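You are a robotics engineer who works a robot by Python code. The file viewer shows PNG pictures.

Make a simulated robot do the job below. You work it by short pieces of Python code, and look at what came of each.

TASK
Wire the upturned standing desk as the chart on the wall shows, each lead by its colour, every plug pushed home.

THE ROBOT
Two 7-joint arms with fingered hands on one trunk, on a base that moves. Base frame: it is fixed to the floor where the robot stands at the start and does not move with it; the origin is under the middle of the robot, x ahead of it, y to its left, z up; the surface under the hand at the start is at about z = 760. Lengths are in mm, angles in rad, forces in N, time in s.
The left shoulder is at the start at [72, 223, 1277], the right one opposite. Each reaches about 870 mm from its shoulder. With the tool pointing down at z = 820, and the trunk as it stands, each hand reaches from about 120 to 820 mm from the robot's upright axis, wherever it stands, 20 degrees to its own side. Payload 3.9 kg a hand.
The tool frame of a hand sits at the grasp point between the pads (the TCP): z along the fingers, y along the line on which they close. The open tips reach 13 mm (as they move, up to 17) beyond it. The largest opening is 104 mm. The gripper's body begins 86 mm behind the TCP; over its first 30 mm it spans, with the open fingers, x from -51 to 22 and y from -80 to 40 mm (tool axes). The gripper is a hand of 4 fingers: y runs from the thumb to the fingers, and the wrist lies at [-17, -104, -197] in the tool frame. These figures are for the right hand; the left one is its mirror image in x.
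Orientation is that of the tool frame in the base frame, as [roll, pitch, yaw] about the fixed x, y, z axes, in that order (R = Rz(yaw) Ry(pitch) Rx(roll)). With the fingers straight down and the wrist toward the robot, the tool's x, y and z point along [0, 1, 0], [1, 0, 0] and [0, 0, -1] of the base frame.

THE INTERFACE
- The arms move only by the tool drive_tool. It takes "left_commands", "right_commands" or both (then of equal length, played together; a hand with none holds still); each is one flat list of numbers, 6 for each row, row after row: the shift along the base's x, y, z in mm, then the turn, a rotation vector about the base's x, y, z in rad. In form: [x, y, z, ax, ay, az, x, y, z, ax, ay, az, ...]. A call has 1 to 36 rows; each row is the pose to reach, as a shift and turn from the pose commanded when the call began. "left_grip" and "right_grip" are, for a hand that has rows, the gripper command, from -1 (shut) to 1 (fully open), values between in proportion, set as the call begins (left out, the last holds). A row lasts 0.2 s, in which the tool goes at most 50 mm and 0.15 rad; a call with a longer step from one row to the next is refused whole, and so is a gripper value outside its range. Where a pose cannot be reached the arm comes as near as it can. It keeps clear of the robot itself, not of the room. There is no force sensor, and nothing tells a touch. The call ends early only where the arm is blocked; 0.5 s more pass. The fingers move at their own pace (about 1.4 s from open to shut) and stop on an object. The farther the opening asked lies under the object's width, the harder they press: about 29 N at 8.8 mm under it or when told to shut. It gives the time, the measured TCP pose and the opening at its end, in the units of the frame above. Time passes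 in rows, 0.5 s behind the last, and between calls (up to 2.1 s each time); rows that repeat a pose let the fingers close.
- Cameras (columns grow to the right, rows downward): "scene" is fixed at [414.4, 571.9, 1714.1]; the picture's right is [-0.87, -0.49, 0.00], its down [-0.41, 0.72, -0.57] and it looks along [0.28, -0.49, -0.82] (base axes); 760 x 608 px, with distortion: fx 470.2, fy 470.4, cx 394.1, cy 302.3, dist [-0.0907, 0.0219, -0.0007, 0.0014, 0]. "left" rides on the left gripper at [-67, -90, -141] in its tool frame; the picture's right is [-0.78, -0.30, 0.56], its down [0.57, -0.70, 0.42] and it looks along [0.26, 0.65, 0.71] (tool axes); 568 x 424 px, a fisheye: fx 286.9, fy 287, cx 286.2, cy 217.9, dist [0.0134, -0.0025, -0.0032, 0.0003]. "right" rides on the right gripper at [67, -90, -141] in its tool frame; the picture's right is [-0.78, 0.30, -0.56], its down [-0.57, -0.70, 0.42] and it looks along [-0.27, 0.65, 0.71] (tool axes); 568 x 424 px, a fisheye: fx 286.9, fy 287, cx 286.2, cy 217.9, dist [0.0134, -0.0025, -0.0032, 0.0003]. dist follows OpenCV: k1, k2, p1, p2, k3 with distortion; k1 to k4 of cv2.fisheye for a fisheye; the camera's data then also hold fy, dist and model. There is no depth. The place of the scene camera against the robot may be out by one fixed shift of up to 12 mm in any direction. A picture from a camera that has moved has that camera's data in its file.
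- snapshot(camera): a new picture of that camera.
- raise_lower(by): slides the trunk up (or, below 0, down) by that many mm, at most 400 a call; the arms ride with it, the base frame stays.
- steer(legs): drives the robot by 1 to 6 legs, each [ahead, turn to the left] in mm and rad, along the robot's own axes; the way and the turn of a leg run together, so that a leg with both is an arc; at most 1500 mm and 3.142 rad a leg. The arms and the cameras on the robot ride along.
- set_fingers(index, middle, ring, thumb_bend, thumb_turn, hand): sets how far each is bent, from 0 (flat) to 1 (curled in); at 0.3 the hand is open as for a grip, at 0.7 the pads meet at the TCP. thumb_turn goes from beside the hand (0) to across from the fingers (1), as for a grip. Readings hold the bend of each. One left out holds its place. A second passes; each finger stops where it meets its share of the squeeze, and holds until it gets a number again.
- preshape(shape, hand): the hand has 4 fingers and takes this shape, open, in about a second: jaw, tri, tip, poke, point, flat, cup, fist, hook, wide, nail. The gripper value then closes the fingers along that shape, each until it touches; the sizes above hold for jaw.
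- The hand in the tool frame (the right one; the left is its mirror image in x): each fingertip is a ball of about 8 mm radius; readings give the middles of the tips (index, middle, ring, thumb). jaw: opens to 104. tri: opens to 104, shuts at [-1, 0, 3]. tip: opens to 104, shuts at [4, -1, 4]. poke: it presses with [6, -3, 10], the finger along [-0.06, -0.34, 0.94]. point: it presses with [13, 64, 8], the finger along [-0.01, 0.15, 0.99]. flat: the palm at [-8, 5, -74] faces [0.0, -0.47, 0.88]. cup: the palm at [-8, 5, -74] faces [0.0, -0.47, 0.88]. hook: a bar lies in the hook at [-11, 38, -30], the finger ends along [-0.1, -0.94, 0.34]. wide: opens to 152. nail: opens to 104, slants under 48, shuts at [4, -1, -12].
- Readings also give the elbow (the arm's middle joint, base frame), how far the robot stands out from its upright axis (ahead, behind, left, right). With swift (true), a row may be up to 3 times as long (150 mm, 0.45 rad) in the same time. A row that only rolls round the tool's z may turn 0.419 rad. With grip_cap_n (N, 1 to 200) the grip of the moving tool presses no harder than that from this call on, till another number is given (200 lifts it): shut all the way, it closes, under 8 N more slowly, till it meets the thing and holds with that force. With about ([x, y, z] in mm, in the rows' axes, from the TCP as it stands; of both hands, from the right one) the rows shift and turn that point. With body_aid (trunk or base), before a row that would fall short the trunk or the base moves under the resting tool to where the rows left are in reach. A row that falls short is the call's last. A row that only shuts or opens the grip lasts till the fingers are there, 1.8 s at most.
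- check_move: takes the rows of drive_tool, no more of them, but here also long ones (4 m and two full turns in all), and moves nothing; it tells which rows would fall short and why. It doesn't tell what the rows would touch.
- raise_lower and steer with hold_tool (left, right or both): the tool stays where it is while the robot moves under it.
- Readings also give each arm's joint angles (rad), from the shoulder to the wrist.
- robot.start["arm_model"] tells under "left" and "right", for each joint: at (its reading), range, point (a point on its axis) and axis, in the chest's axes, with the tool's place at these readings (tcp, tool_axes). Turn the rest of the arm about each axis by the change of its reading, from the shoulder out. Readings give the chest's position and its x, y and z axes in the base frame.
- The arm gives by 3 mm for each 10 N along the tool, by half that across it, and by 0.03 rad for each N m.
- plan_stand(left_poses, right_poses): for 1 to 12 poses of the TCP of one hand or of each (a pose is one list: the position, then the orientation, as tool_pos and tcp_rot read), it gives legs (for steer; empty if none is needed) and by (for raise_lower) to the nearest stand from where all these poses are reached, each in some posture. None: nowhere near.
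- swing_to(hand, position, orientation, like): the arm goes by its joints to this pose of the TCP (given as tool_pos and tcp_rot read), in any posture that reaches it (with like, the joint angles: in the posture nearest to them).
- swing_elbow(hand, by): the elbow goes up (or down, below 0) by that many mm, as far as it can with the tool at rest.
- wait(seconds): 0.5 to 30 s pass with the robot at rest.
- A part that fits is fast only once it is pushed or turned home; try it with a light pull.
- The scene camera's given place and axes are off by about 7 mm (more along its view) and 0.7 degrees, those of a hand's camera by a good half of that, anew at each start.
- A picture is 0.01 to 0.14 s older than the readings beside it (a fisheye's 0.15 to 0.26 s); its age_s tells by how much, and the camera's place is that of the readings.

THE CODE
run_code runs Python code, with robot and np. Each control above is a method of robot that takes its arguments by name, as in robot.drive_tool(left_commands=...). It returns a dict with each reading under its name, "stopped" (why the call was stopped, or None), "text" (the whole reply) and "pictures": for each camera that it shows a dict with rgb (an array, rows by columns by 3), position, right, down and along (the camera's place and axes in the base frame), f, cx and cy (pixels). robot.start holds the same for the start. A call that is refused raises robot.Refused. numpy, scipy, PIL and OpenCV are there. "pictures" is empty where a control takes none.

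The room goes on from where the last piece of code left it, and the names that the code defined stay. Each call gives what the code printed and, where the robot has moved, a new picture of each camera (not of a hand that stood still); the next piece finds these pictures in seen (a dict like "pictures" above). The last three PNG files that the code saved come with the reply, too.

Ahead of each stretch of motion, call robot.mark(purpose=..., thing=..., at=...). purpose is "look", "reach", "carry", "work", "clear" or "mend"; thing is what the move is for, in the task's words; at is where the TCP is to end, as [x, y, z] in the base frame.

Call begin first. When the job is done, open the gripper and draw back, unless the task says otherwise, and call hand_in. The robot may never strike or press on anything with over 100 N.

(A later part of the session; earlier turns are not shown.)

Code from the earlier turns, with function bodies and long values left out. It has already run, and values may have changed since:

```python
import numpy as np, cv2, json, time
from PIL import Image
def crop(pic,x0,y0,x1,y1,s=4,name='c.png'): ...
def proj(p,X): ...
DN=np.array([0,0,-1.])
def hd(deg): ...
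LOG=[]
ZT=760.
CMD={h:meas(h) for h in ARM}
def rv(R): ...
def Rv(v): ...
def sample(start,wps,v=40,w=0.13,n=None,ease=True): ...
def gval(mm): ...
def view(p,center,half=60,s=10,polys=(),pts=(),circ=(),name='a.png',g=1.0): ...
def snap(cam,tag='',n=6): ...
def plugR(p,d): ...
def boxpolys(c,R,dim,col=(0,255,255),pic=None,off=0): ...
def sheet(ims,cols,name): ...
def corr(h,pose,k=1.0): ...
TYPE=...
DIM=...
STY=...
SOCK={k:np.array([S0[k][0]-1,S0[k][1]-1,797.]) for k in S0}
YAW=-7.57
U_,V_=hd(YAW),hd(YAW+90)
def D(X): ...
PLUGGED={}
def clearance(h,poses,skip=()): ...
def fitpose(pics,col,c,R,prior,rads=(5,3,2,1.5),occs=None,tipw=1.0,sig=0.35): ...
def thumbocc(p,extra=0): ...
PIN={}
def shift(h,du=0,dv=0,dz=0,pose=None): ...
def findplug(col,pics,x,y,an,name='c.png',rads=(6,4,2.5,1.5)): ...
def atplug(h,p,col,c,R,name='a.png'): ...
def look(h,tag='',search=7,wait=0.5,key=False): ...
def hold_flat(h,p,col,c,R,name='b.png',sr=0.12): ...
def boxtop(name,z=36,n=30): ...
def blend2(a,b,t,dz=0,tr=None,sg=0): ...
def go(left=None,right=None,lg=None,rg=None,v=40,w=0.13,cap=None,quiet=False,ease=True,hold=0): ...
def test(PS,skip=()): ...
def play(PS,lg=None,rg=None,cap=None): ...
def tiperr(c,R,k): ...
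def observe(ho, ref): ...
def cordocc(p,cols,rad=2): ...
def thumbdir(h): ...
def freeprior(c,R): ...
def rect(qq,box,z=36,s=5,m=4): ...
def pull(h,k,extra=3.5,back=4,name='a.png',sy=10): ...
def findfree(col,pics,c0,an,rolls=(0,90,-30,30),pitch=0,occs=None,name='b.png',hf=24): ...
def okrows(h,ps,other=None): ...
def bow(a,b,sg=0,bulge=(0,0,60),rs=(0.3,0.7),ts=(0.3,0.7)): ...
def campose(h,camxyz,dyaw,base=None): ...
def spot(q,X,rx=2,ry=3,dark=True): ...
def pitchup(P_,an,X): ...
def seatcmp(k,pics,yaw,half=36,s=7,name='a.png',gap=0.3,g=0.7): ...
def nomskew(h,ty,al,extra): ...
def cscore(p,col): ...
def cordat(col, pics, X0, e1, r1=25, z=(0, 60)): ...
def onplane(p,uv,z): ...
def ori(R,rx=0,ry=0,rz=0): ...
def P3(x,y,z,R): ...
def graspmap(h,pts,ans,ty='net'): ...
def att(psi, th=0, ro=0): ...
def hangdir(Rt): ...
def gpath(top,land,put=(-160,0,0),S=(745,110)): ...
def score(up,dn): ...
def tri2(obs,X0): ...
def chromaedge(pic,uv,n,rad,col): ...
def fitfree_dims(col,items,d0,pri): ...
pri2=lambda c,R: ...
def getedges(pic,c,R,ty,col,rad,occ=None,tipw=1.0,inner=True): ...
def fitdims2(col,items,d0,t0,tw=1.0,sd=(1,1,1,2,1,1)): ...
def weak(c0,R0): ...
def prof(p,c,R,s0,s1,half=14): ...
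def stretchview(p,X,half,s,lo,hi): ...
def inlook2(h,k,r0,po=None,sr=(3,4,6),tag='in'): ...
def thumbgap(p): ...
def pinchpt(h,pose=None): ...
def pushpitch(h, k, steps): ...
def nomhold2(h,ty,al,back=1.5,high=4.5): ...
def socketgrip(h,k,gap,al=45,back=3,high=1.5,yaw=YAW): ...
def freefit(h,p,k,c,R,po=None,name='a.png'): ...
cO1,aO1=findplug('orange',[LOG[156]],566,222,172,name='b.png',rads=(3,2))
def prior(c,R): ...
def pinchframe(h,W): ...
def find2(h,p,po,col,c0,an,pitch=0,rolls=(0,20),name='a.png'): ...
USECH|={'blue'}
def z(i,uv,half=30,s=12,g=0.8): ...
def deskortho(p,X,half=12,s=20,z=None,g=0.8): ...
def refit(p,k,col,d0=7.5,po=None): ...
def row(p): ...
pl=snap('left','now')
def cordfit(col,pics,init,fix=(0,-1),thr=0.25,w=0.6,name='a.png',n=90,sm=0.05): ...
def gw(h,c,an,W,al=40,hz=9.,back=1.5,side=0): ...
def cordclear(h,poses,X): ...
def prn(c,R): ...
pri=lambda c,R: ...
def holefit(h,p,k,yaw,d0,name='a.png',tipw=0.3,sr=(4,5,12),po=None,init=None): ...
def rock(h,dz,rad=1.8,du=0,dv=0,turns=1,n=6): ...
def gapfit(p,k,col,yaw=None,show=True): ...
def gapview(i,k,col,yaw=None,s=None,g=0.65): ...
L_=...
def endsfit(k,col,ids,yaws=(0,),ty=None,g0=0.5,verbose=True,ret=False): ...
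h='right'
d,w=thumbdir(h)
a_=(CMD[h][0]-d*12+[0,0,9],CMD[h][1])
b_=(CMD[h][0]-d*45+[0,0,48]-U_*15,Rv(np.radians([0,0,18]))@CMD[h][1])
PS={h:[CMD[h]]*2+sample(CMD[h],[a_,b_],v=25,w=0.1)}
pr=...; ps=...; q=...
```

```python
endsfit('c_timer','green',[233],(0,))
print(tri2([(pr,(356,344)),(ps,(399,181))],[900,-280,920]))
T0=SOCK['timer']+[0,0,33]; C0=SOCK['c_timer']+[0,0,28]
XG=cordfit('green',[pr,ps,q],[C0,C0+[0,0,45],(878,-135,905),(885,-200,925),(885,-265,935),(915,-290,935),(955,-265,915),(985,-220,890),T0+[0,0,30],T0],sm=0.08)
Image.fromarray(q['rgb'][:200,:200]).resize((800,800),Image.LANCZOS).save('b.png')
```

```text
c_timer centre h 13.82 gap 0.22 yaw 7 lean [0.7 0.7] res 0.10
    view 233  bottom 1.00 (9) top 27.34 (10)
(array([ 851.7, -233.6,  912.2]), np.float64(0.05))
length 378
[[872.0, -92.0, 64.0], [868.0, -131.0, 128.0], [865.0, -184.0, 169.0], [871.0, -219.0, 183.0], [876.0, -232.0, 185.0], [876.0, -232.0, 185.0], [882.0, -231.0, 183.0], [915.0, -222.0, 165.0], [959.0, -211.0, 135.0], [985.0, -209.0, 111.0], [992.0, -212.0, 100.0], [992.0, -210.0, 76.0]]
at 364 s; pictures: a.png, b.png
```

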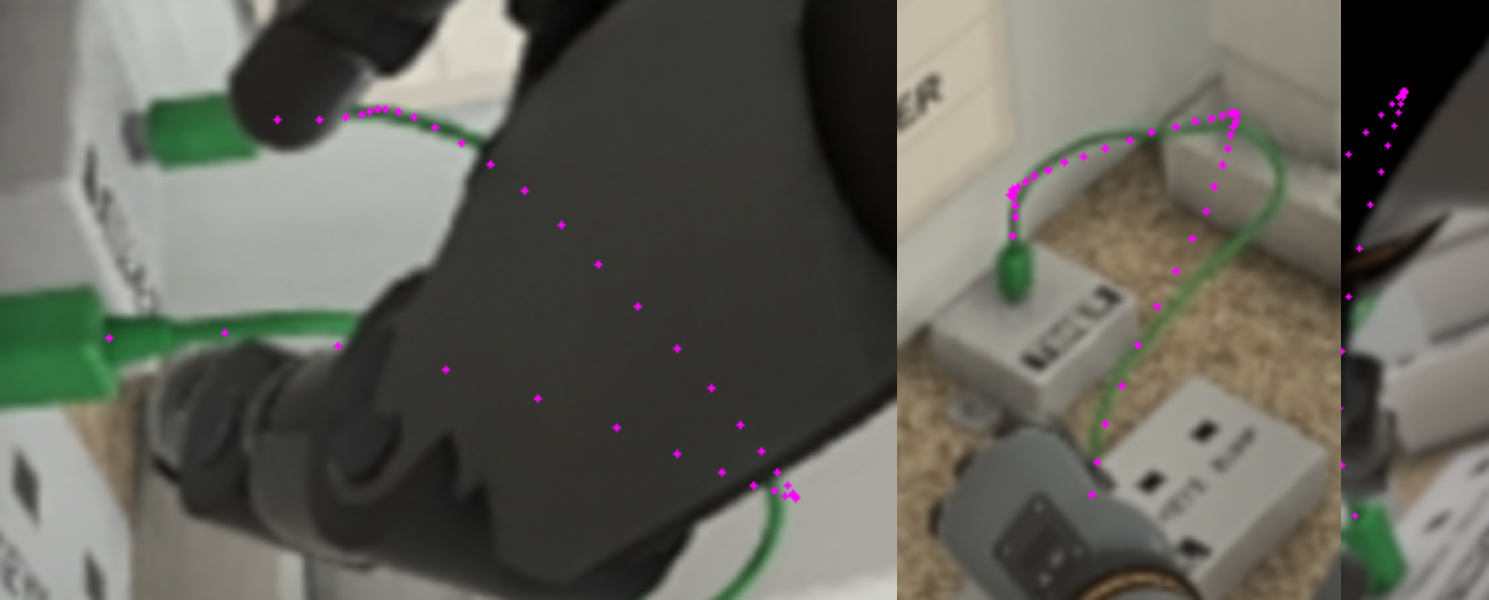

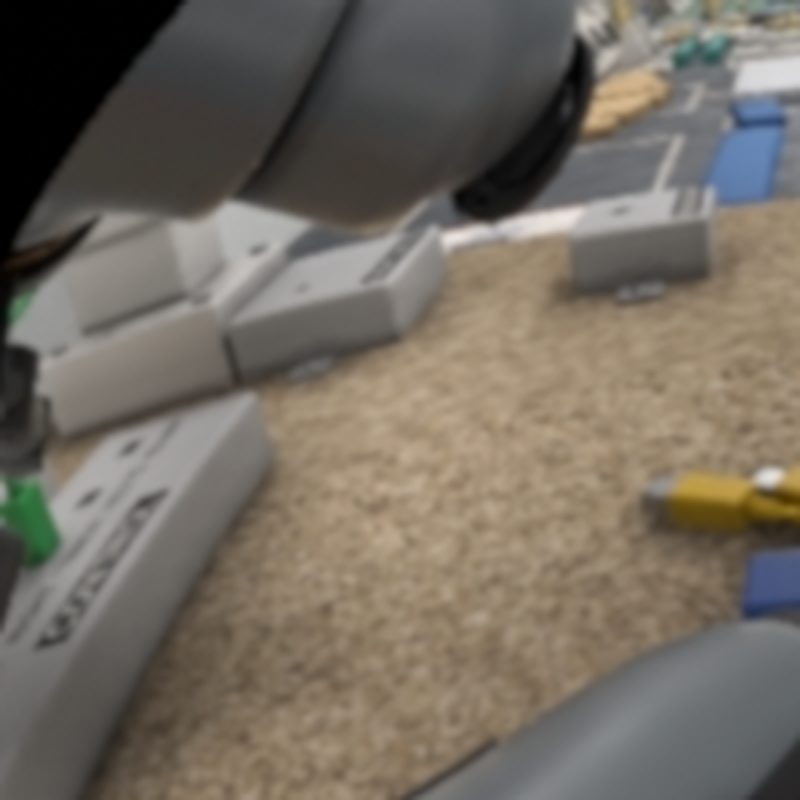

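```python
XG=cordfit('green',[pr,ps],[C0,C0+[0,0,40],(868,-125,880),(860,-185,895),(848,-235,895),(865,-250,925),(915,-235,930),(965,-215,905),T0+[0,0,35],T0],sm=0.1,name='a.png')
h='right'
Gt=socketgrip(h,'timer',5,al=44,back=3.5,high=1.5,yaw=YAW); print(Gt[0],LOG[205]['cmd'][0],np.degrees(rv(Gt[1]@LOG[205]['cmd'][1].T)))
Hh=(Gt[0]-U_*26+[0,0,9],Gt[1])
W1=blend2(CMD[h],Hh,0,0,0.45); W1=(np.array([800,-85,868.]),W1[1]); W2=(np.array([805,-170,848.]),blend2(CMD[h],Hh,0,0,0.92)[1]); W3=(np.array([880,-192,835.]),Hh[1])
PS={h:sample(CMD[h],[W1,W2,W3,Hh])}
print(cO1)
GO=gw('left',cO1[0] if isinstance(cO1,tuple) else cO1,171,15,38,9.0,back=2.5); HO=(GO[0]+[0,0,24],GO[1]); print(HO[0],CMD['left'][0],np.degrees(rv(HO[1]@CMD['left'][1].T)))
PS['left']=sample(CMD['left'],[HO],n=6)
test(PS,skip=('timer',)); cordclear(h,PS[h][:11],XG); print(okrows(h,PS[h]+[Gt,shift(h,0,0,-16,Gt)]))
```

```text
length 391
[[872.0, -92.0, 64.0], [882.0, -140.0, 103.0], [864.0, -177.0, 129.0], [849.0, -204.0, 145.0], [847.0, -222.0, 156.0], [852.0, -231.0, 164.0], [858.0, -235.0, 173.0], [868.0, -234.0, 180.0], [888.0, -229.0, 179.0], [922.0, -218.0, 164.0], [962.0, -208.0, 134.0], [991.0, -206.0, 79.0]]
[ 991.739 -207.33   823.716] [ 988.241 -208.634  830.751] [-7.5    4.824  3.137]
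[565.972 220.545 766.587]
[573.806 219.012 793.324] [575.203 217.755 793.405] [ 7.41  -2.771 12.009]
right
 clear: [('wrist5', (29.2, 'Rcol', 14)), ('thumbIP', (33.6, 'timer', 14)), ('idxDIP', (36.2, 'timer', 14)), ('wrist', (45.9, 'Rcol', 14)), ('idxPIP', (49.5, 'plug c_timer', 11))]
 ik: maxerr 12.5 0.064 minmargin 0.03 qend [ 1.598  0.658 -2.536  1.001 -1.556 -0.635  2.972] elbow [ 567. -287. 1213.]
left
 clear: [('ringPIP', (28.7, 'desk', 14)), ('idxDIP', (34.3, 'desk', 14)), ('midPIP', (38.0, 'desk', 14)), ('thumbIP', (41.9, 'desk', 0)), ('idxPIP', (48.1, 'desk', 5))]
 ik: maxerr 0.0 0.000 minmargin 0.44 qend [ 0.348  1.288 -0.814  2.068  1.917 -1.183 -0.529] elbow [ 457.  526. 1100.]
  15 rows; every row is in reach
 cord clearance [('ringPIP', (9, 10)), ('midPIP', (23, 10)), ('idxDIP', (35, 10)), ('palm', (36, 10)), ('idx', (37, 10))]
(True, 'every row is in reach\nright')
at 364 s; pictures: scene, a.png
```

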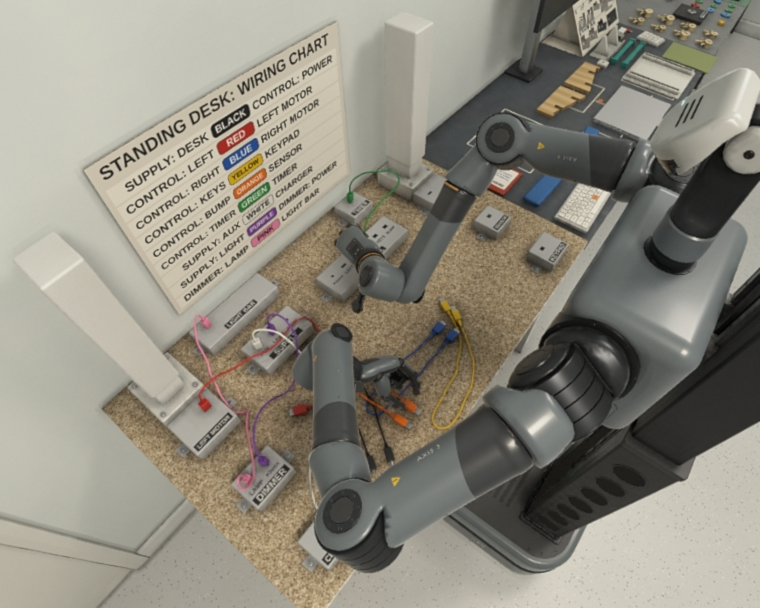

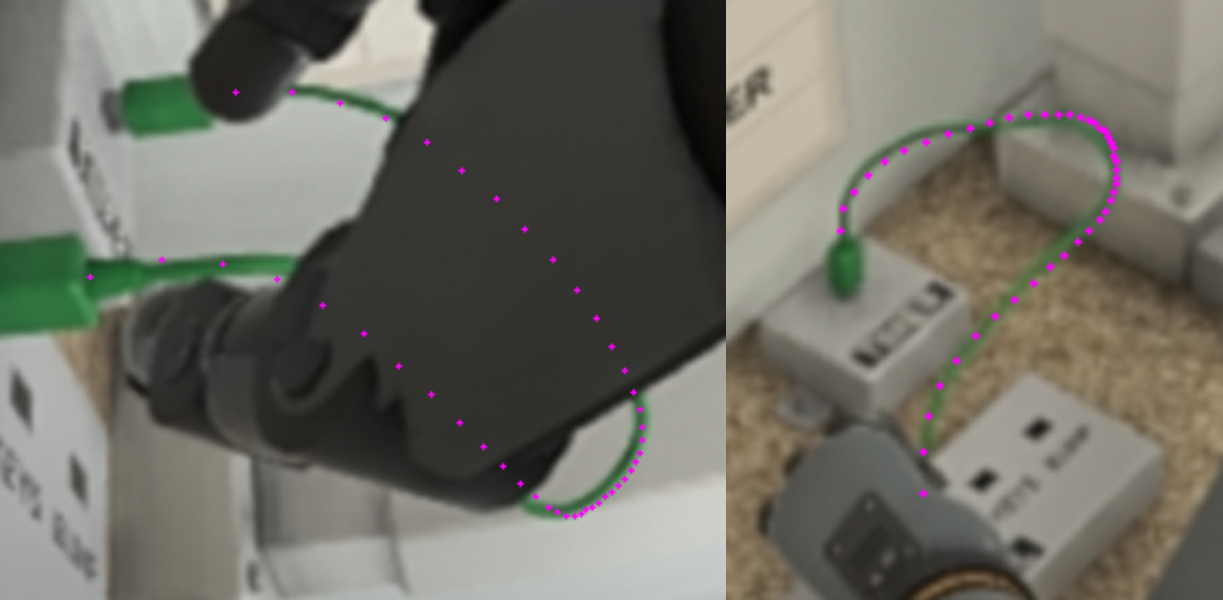

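```python
Hh=(Gt[0]-U_*26+[0,0,1],Gt[1])
W1=(np.array([800,-80,866.]),blend2(CMD[h],Hh,0,0,0.45)[1]); W2=(np.array([800,-168,832.]),blend2(CMD[h],Hh,0,0,0.95)[1]); W3=(np.array([870,-191,821.]),Hh[1])
PS={h:sample(CMD[h],[W1,W2,W3,Hh],v=34)}; PS['left']=sample(CMD['left'],[HO],n=8)
ok=test(PS,skip=('timer',)); cordclear(h,PS[h][:12],XG)
if ok:
    robot.mark(purpose='mend',thing='green plug in TIMER, 5 mm short of home',at=Gt[0].tolist())
    r=play(PS); p=look('right','at timer again'); pl=look('left','at orange1 again',wait=0); ps=snap('scene','now')
    crop(ps,320,130,480,270,6,'a.png'); Image.fromarray(p['rgb']).resize((1136,848),Image.LANCZOS).save('b.png')
```

```text
right
 clear: [('thumbIP', (25.6, 'timer', 15)), ('idxDIP', (25.7, 'control', 12)), ('wrist5', (29.2, 'Rcol', 15)), ('idxPIP', (41.4, 'control', 12)), ('wrist', (45.9, 'Rcol', 15))]
 ik: maxerr 12.6 0.063 minmargin 0.03 qend [ 1.578  0.646 -2.536  0.979 -1.553 -0.641  2.972] elbow [ 568. -285. 1206.]
left
 clear: [('ringPIP', (28.7, 'desk', 15)), ('idxDIP', (34.3, 'desk', 15)), ('midPIP', (38.0, 'desk', 15)), ('thumbIP', (41.7, 'desk', 0)), ('idxPIP', (48.1, 'desk', 7))]
 ik: maxerr 0.0 0.000 minmargin 0.44 qend [ 0.342  1.285 -0.807  2.068  1.913 -1.187 -0.527] elbow [ 456.  526. 1099.]
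  16 rows; every row is in reach
 cord clearance [('ringPIP', (1, 11)), ('ringK', (17, 11)), ('midPIP', (18, 11)), ('palm', (19, 11)), ('idxPIP', (31, 11))]
right t 368.8 pos [ 967.9 -202.6  826.6] err [1.9 1.3 1.9] [ 0.004  0.001 -0.   ] open 27.6 tips [9.4, 19.8, 4.0] [0.1, -21.7, 2.6] q [0.73, 0.69, -0.91, 0.93, -0.67, 0.41, 0.77] elbow [471.0, -335.0, 1026.0]
left t 368.8 pos [572.4 219.4 793.2] err [-1.4  0.4 -0.1] [ 0.002  0.003 -0.001] open 27.8 tips [-8.9, 20.5, 4.0] [0.7, -22.1, 1.8] q [0.47, 1.34, -0.96, 2.07, 1.99, -1.12, -0.56] elbow [469.0, 526.0, 1123.0]
view 236 at timer again n [103, 83, 68, 30, 47, 32, 26, 19] res 0.25 ZT 760.08 dp [-0.383 -0.143  0.35  -0.263 -0.673 -1.521] est-cmd [0.602 1.235 0.734] [ 3.007 -1.195 -0.693] read-cmd [ 0.934  2.005 -0.016]
view 237 at orange1 again n [69, 81, 95, 49, 51, 50] res 0.17 ZT 760.09 dp [ 1.219 -0.081  0.852 -0.006 -1.502  0.648] est-cmd [-0.041  0.043  1.714] [ 1.286  1.173 -1.281] read-cmd [-1.506  0.288 -0.024]
at 369 s; pictures: scene, right, left, a.png, b.png
```

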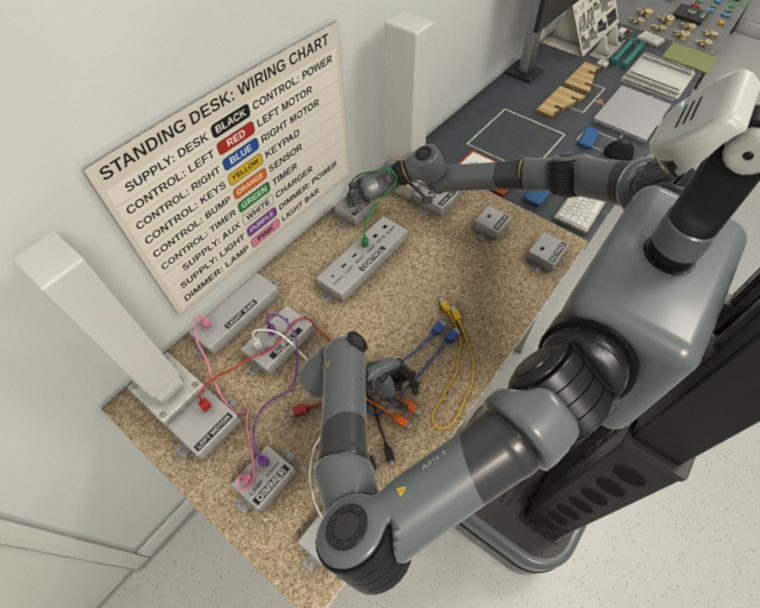

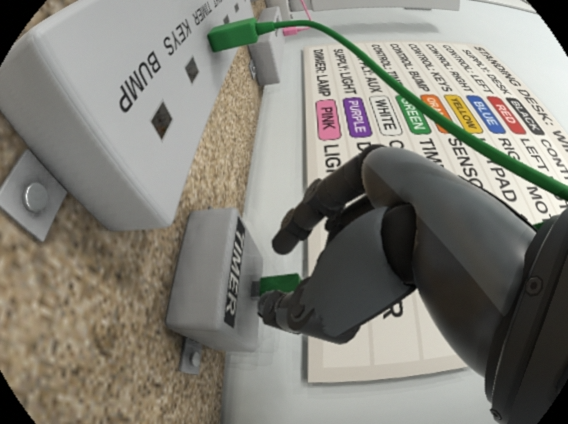

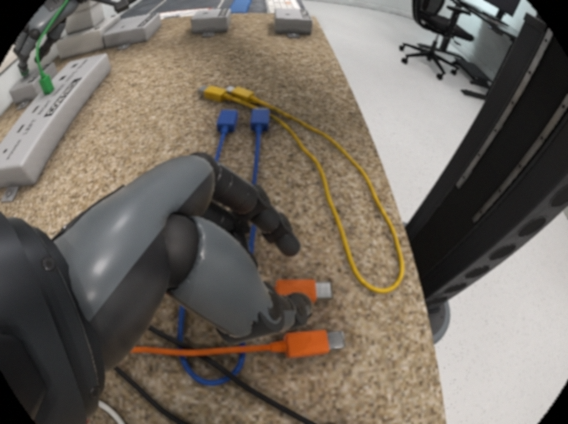

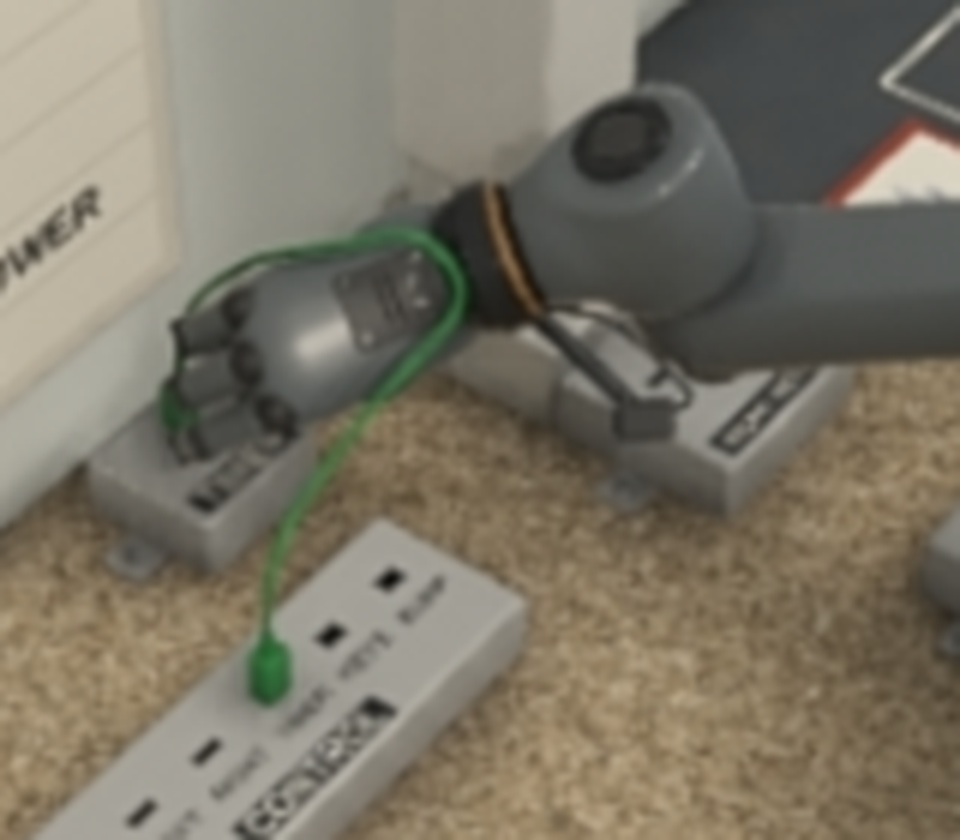

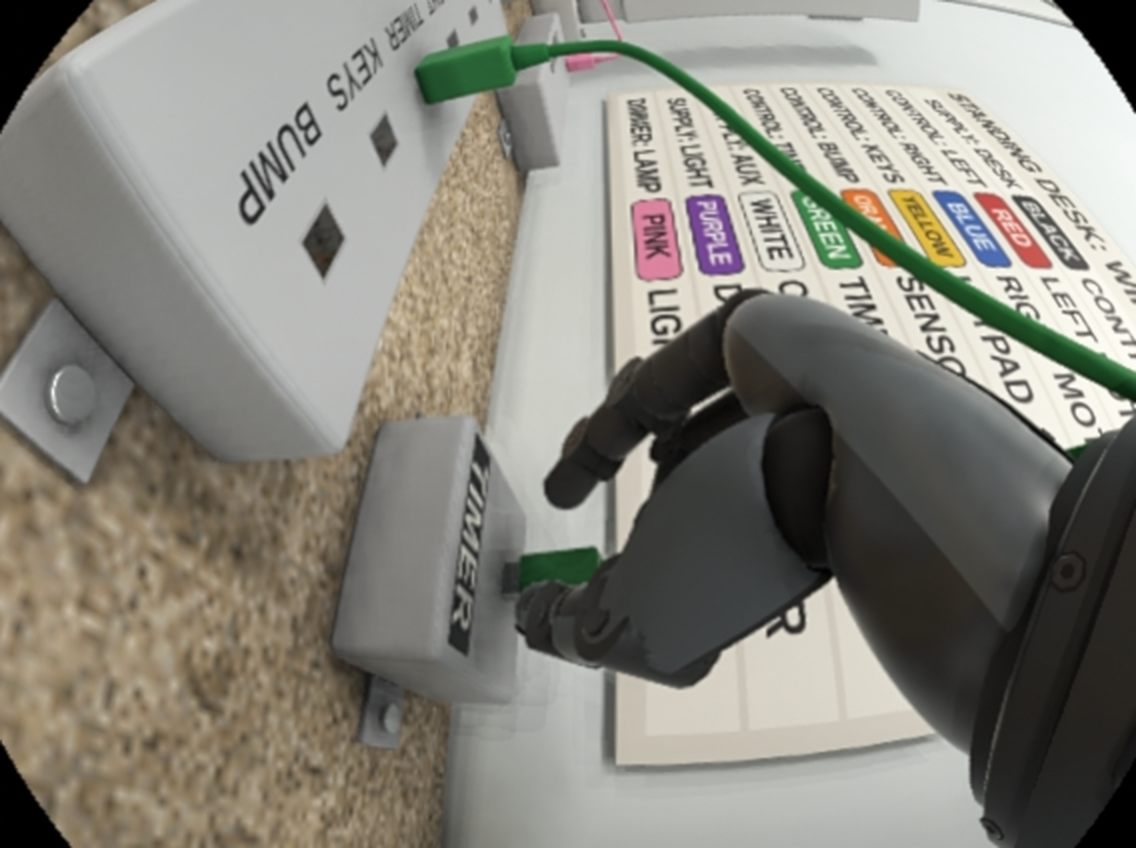

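```python
USECH|={'orange','yellow'} if isinstance(USECH,set) else set()
cO1b,RO1=atplug('left',pl,'orange',cO1,plugR(hd(171),DN),name='a.png')
cO2b,anO2=findplug('orange',[pl],566.8,257.8,177,name='b.png')
```

```text
plug [564.595 221.526 766.538] yaw 171.3 res 0.18 [65] index (p,w,height) [ -5.5 -23.4  34. ] thumb [-3.4 20.2 36.5]
orange [564.714 259.849 766.525] yaw 174.6 res 0.26 [100]
at 369 s; pictures: a.png, b.png
```

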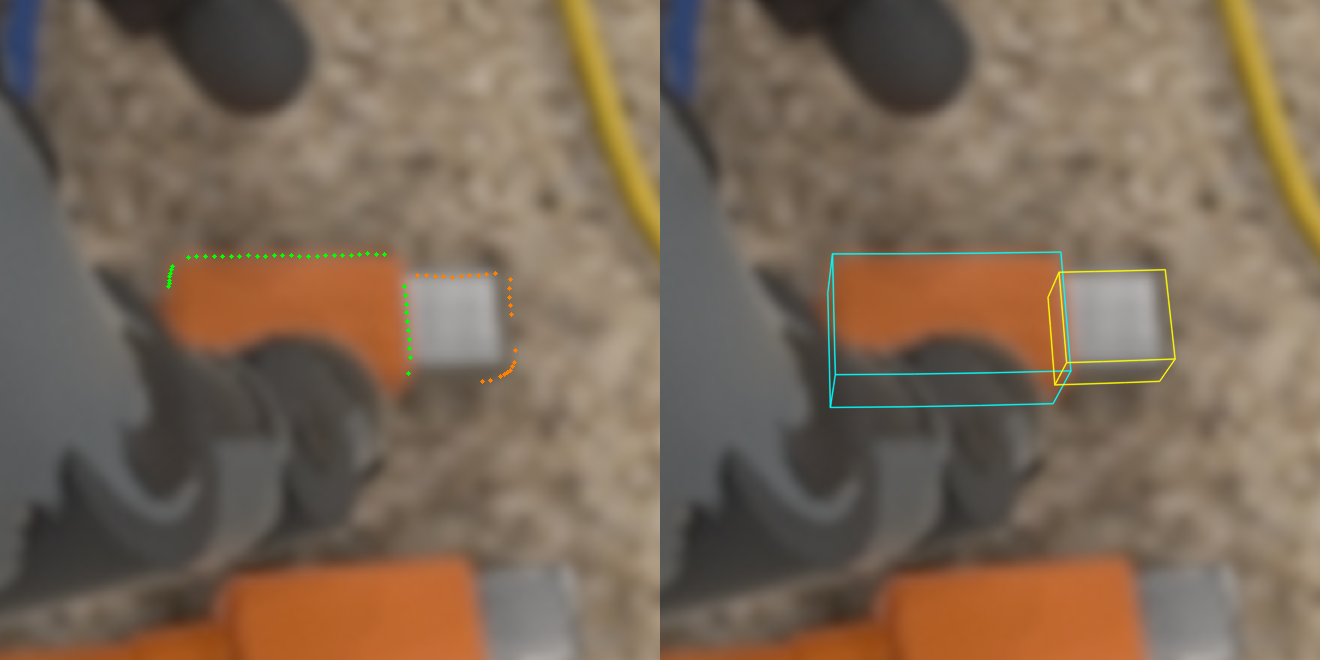

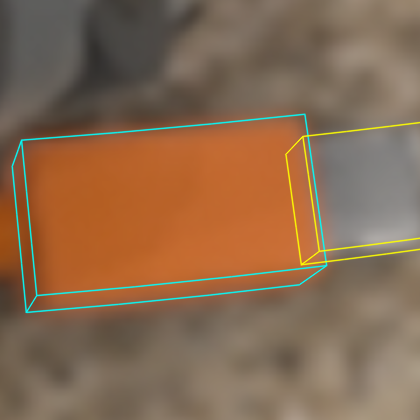

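```python
cO1=cO1b
GO=corr('left',gw('left',cO1,171.3,15,38,8.8,back=2.5)); Gc=corr('right',Gt)
robot.mark(purpose='reach',thing='orange plug (left hand); green plug in TIMER (right hand)',at=GO[0].tolist())
r=go(left=[GO],right=[Gc],lg=gval(24),v=12)
r=go(left=[GO],right=[Gc],lg=-1,rg=-1,cap=16,hold=1)
p=look('right','closed timer again'); PIN['right']=dict(col='green'); c,R=holefit('right',p,'timer',YAW,8,name='a.png')
pl=look('left','closed orange1',wait=0); cl,Rl=hold_flat('left',pl,'orange',cO1,RO1,name='b.png')
```

```text
left t 370.4 pos [572.7 220.4 770.2] err [0.2 0.4 2.8] [ 0.001  0.004 -0.001] open 23.8 tips [-8.4, 16.9, 4.2] [-0.1, -21.0, 2.6] q [0.45, 1.29, -0.98, 2.01, 1.95, -1.1, -0.58] elbow [469.0, 521.0, 1106.0]
right t 370.4 pos [ 990.8 -207.6  823.8] err [-0.3  1.   0.8] [ 0.008 -0.001 -0.001] open 27.6 tips [9.4, 19.8, 4.0] [0.1, -21.7, 2.6] q [0.8, 0.59, -0.9, 0.73, -0.63, 0.48, 0.7] elbow [497.0, -306.0, 1031.0]
left t 372.1 pos [572.8 221.4 769.4] err [0.3 1.4 2. ] [0.006 0.002 0.002] open 9.5 tips [-8.2, 9.7, 3.4] [0.0, -15.0, 3.0] q [0.45, 1.3, -0.98, 2.02, 1.95, -1.11, -0.58] elbow [471.0, 520.0, 1107.0]
right t 372.1 pos [ 991.6 -208.1  824.1] err [0.5 0.5 1.1] [ 0.008 -0.002 -0.003] open 9.4 tips [8.1, 11.9, 4.2] [-1.6, -12.7, 1.6] q [0.8, 0.59, -0.9, 0.73, -0.63, 0.48, 0.7] elbow [497.0, -307.0, 1031.0]
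view 239 closed timer again n [106, 85, 61, 59, 42, 27, 29, 31] res 0.26 ZT 760.09 dp [-0.068  1.182 -0.871  0.14   0.235 -0.782] est-cmd [0.488 1.607 0.409] [ 7.032 -2.75  -1.616] read-cmd [0.462 0.265 1.218]
  239 depth 6.01 off [-0.5  0.2] lean [-3.9 -2.2] yaw 5.1 defl(u,v,z) [0.4 0.3 1.2] res 0.14 [61] tips [[-1.5, 13.5, -1.8], [-2.8, -12.9, -4.0]]
view 240 closed orange1 n [92, 81, 60, 101, 63, 61] res 0.14 ZT 760.11 dp [ 1.288 -0.173  0.64   1.216 -0.116  1.408] est-cmd [0.906 1.392 3.991] [8.388 3.263 0.444] read-cmd [0.321 1.41  1.979]
in hand [-4.39  -2.524  8.846] tips in plug frame [ -3.826 -12.402  -5.017] [-3.933 13.558 -3.13 ]
 flat fit [564.23  223.543 767.486] yaw 171.7 tilt [-2.832  2.587] res 0.16 [70] sd rot [1.2 1.2 0.7]
at 373 s; pictures: scene, right, left, a.png, b.png
```

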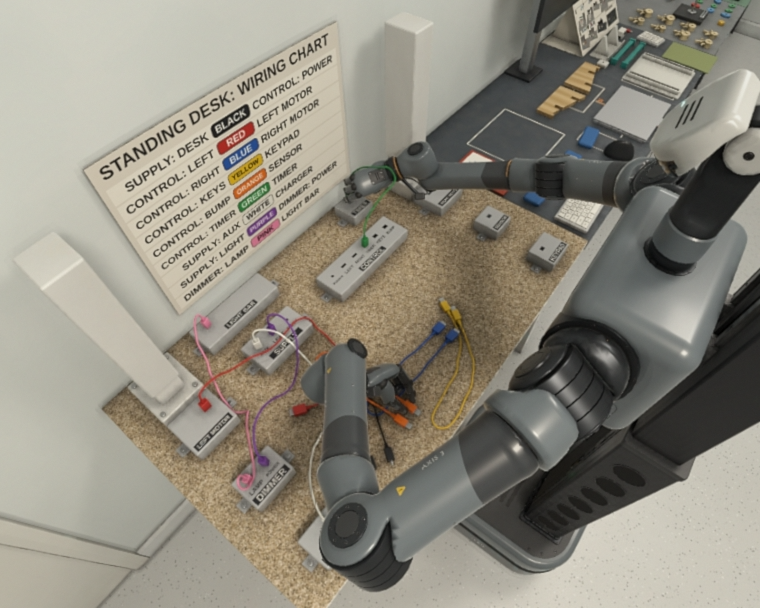

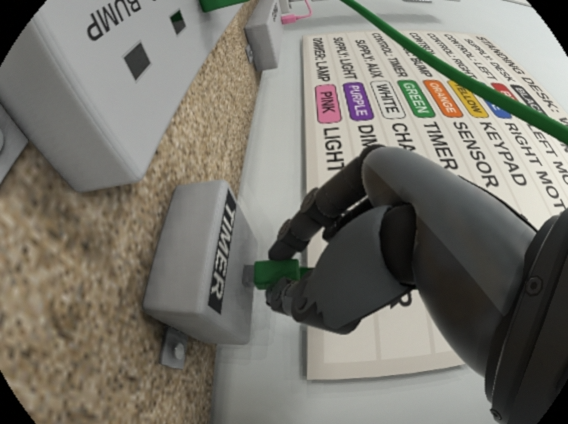

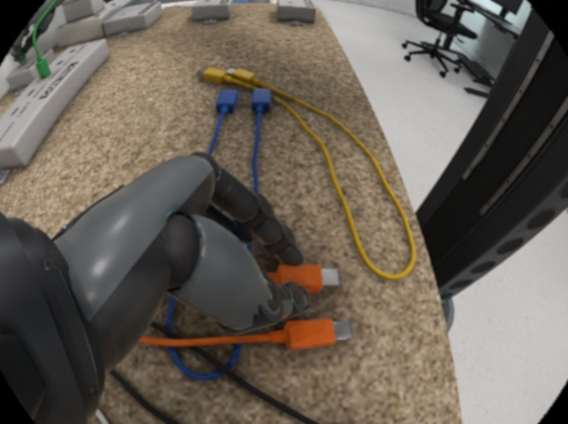

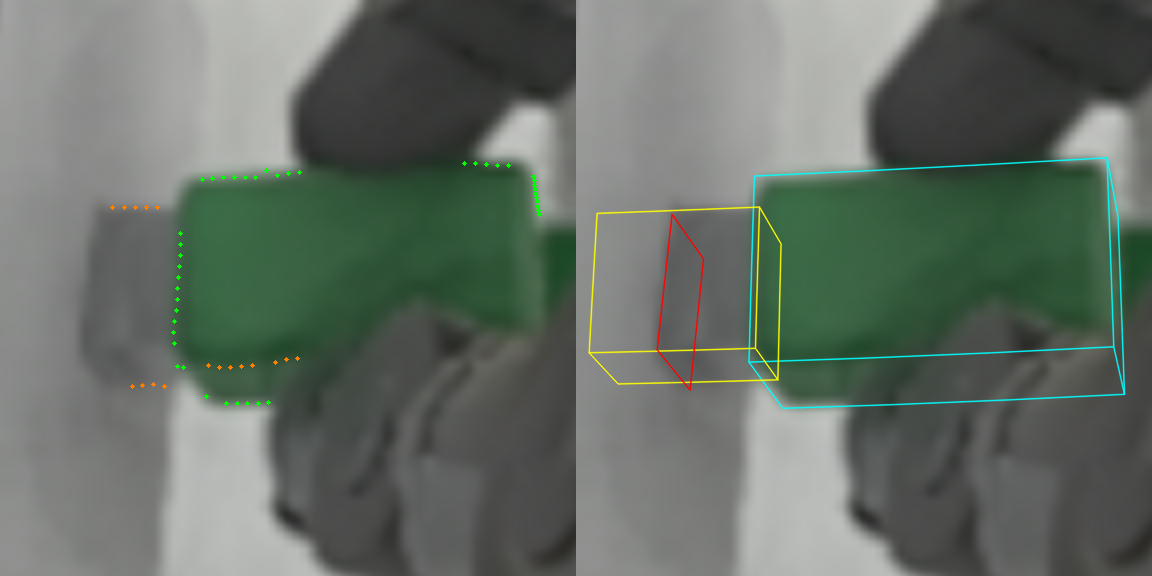

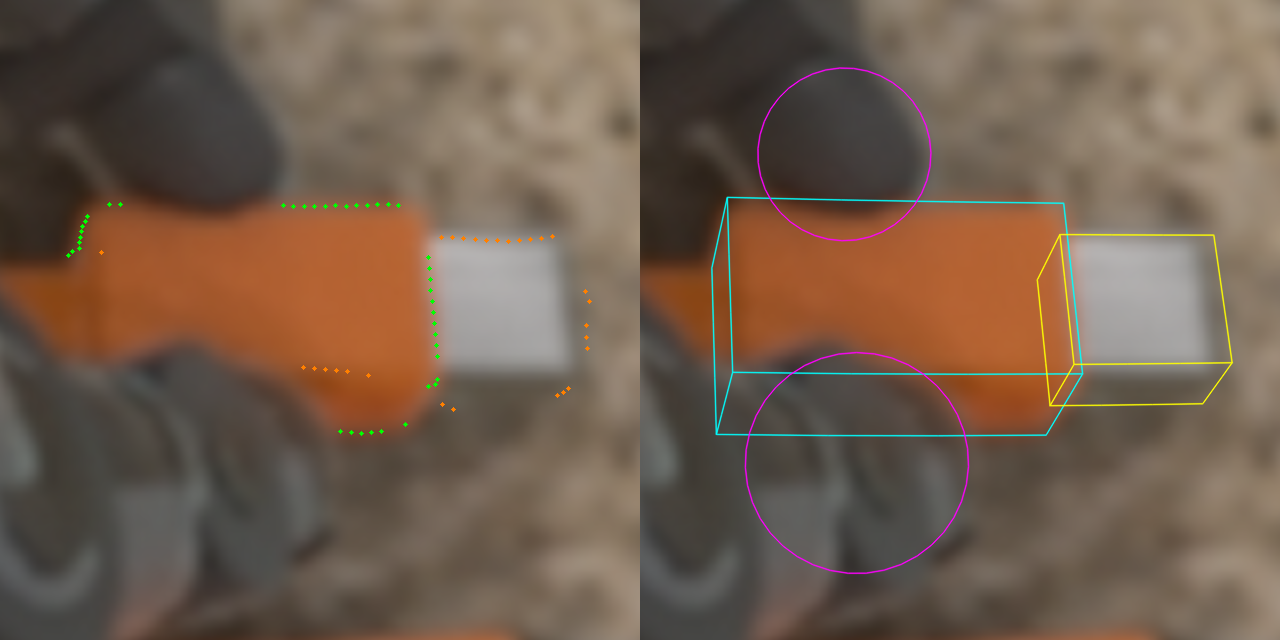

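```python
h='right'
robot.mark(purpose='work',thing='push green plug home in TIMER',at=(CMD[h][0]-[0,0,10]).tolist())
A=shift(h,2.0,-0.5,-8); sv=CMD[h]; CMD[h]=A; rk=rock(h,5,du=0.8); CMD[h]=sv
r=play({h:[shift(h,1.0,-0.3,-4),A]+rk}); p=look('right','in timer 2'); c,R=holefit('right',p,'timer',YAW,10.5,name='a.png'); print(thumbgap(p))
```

```text
BAD None
right t 374.9 pos [ 993.1 -207.1  819.7] err [-0.7  2.3  9.7] [ 0.011 -0.006  0.001] open 10.2 tips [8.1, 11.9, 4.2] [-4.5, -12.0, 0.8] q [0.81, 0.56, -0.89, 0.67, -0.61, 0.5, 0.66] elbow [502.0, -300.0, 1025.0]
view 241 in timer 2 n [98, 79, 57, 53, 45, 26, 29, 30] res 0.26 ZT 760.11 dp [-0.734  0.129 -0.702  0.156  0.127 -0.148] est-cmd [-0.927  2.974  8.972] [ 9.364 -6.214 -0.076] read-cmd [-0.647  2.23   9.718]
  241 depth -6.49 off [0.2 0.4] lean [-1.4 -3.7] yaw -0.2 defl(u,v,z) [-0.9  2.1  9.7] res 0.27 [27] tips [[14.9, 14.1, -0.9], [11.6, -12.9, 0.9]]
19.4
at 375 s; pictures: scene, right, a.png
```

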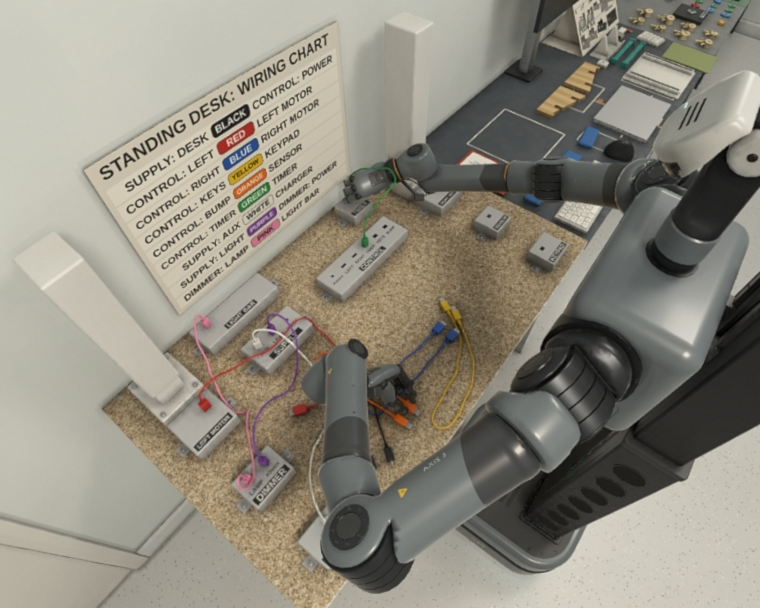

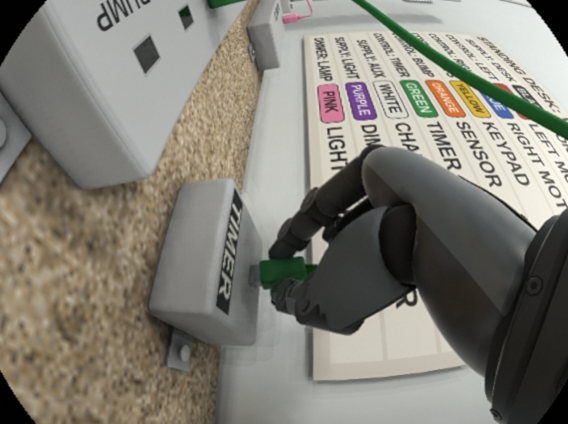

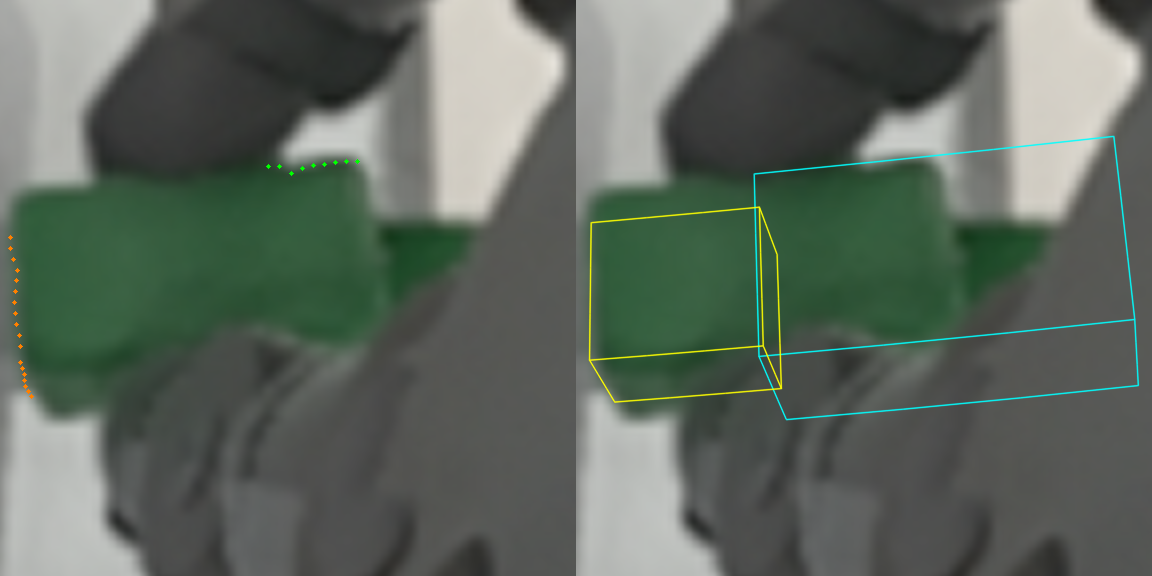

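```python
c,R=holefit('right',p,'timer',YAW,6.8,name='a.png')
```

```text
241 depth 6.63 off [-0.5 -0. ] lean [-3.8 -4.5] yaw 5.3 defl(u,v,z) [-0.9  2.1  9.7] res 0.16 [54] tips [[1.6, 13.4, -0.2], [-1.3, -13.6, -1.3]]
at 375 s; pictures: a.png
```

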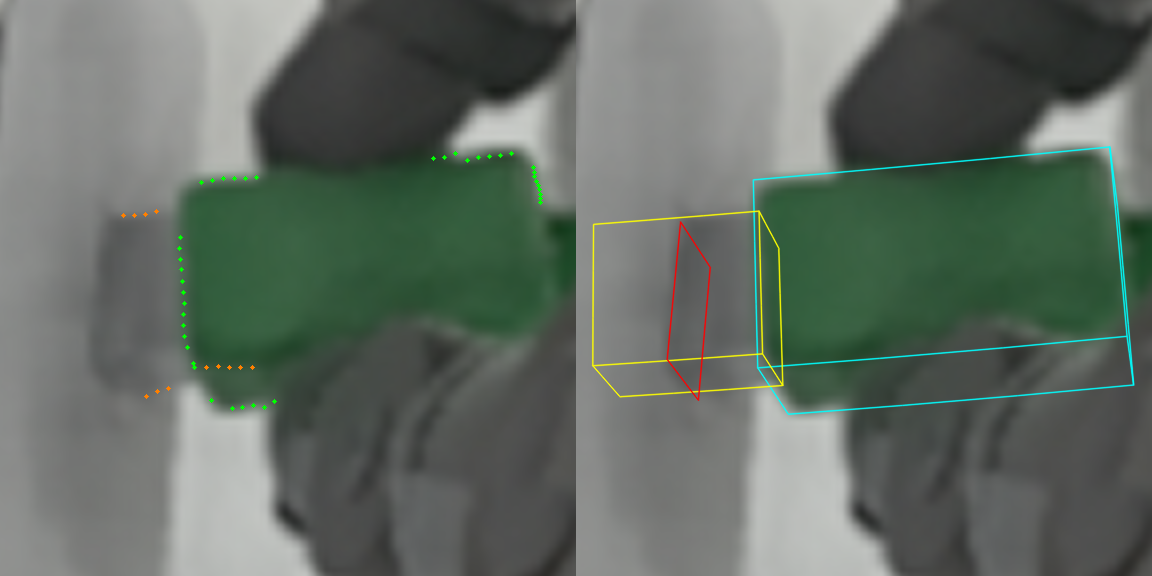

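```python
seq=pushpitch(h,'timer',[(0,0,-1.3,3,0,0)]*3); sv=CMD[h]; CMD[h]=seq[-1]; rk=rock(h,0,rad=2.0)[2:]; CMD[h]=sv
clearance(h,[seq[-1],shift(h,0,0,0,seq[-1])],skip=('timer',))
r=play({h:seq+rk}); p=look('right','in timer 2'); 
def holefit2(h,p,k,yaw,name='a.png',ds=(5,7.5,10,12.5),**kw):
    import io,contextlib
    best_=None
    for d0 in ds:
        buf=io.StringIO()
        with contextlib.redirect_stdout(buf): c,R=holefit(h,p,k,yaw,d0,name=None,tipw=0,**kw)
        s=buf.getvalue(); n=int(s.split('res')[1].split('[')[1].split(']')[0].split(',')[0]); e=-tiperr(c,R,k)[0][2]
        ob=getedges(p,c,R,TYPE[PIN[h]['col']],PIN[h]['col'],1.5,occ=thumbocc(p),tipw=0); L=DIM[TYPE[PIN[h]['col']]][0]/2
        sc=len(ob)+2*sum(abs(o[0][0])>L-0.6 for o in ob)
        if -1<e<14.5 and (best_ is None or sc>best_[0]): best_=(sc,c,R,e)
    return holefit(h,p,k,yaw,best_[3],name=name,init=best_[1:3],**kw)
c,R=holefit2(h,p,'timer',YAW); print(thumbgap(p))
```

```text
 clear: [('thumbIP', (6.0, 'timer', 1)), ('wrist5', (15.9, 'rmotor', 0)), ('idxDIP', (17.8, 'timer', 0)), ('wrist', (21.7, 'Rcol', 1)), ('thumbbase', (28.4, 'timer', 0))]
 ik: maxerr 0.0 0.000 minmargin 0.57 qend [ 0.774  0.489 -0.794  0.601 -0.508  0.535  0.596] elbow [ 495. -284. 1016.]
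BAD None
right t 377.7 pos [ 994.3 -209.4  816.2] err [0.5 0.4 6.3] [ 0.001 -0.002 -0.004] open 10.1 tips [8.0, 11.5, 4.0] [-5.1, -10.8, 0.7] q [0.76, 0.51, -0.79, 0.65, -0.52, 0.52, 0.62] elbow [496.0, -294.0, 1019.0]
view 242 in timer 2 n [89, 75, 56, 42, 55, 30, 35, 36] res 0.20 ZT 760.11 dp [-0.16   0.4   -0.164  1.395 -0.901  0.757] est-cmd [0.594 1.185 5.321] [-0.217 -3.657 -0.618] read-cmd [0.414 0.242 6.032]
  242 depth 7.67 off [-0.7  0.2] lean [-4.9  0.9] yaw 4.0 defl(u,v,z) [0.4 0.3 6. ] res 0.25 [45] tips [[3.3, 13.5, 1.6], [1.0, -12.4, 0.5]]
11.1
at 379 s; pictures: scene, right, a.png
```

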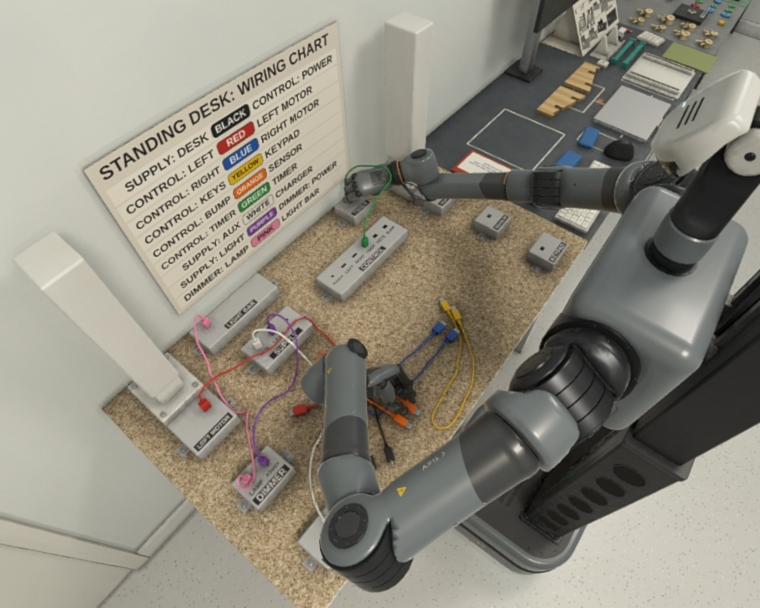

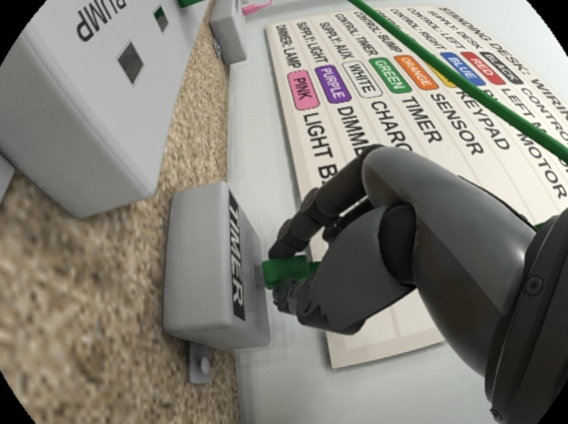

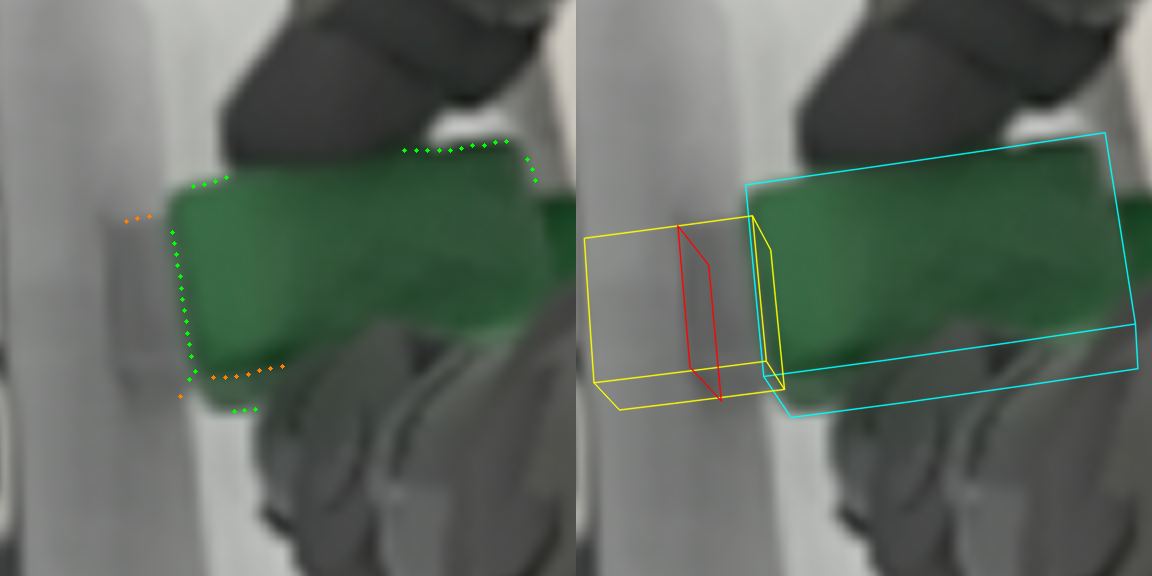

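```python
r=play({h:rock(h,4.5,rad=1.8,du=0.3)},cap=20); p=look('right','in timer 2'); c,R=holefit2(h,p,'timer',YAW); print(thumbgap(p))
```

```text
BAD None
right t 383.4 pos [ 991.7 -207.4  813. ] err [-2.4  2.5  7.6] [ 0.003 -0.006 -0.003] open 9.0 tips [8.0, 11.5, 4.0] [-5.7, -10.2, 0.9] q [0.76, 0.5, -0.79, 0.64, -0.52, 0.52, 0.61] elbow [495.0, -287.0, 1011.0]
view 243 in timer 2 n [85, 70, 53, 15, 54, 26, 34, 31] res 0.22 ZT 760.11 dp [ 0.716  0.082 -0.148 -0.778 -0.143 -0.202] est-cmd [-0.656  2.266  7.035] [ 1.751 -5.81  -1.82 ] read-cmd [-2.284  2.582  7.632]
  243 depth 8.41 off [-0.8 -0.5] lean [-5.7 -4.6] yaw -1.3 defl(u,v,z) [-2.6  2.3  7.6] res 0.15 [39] tips [[4.1, 13.1, -0.6], [3.8, -12.7, 1.2]]
8.2
at 385 s; pictures: scene, a.png
```

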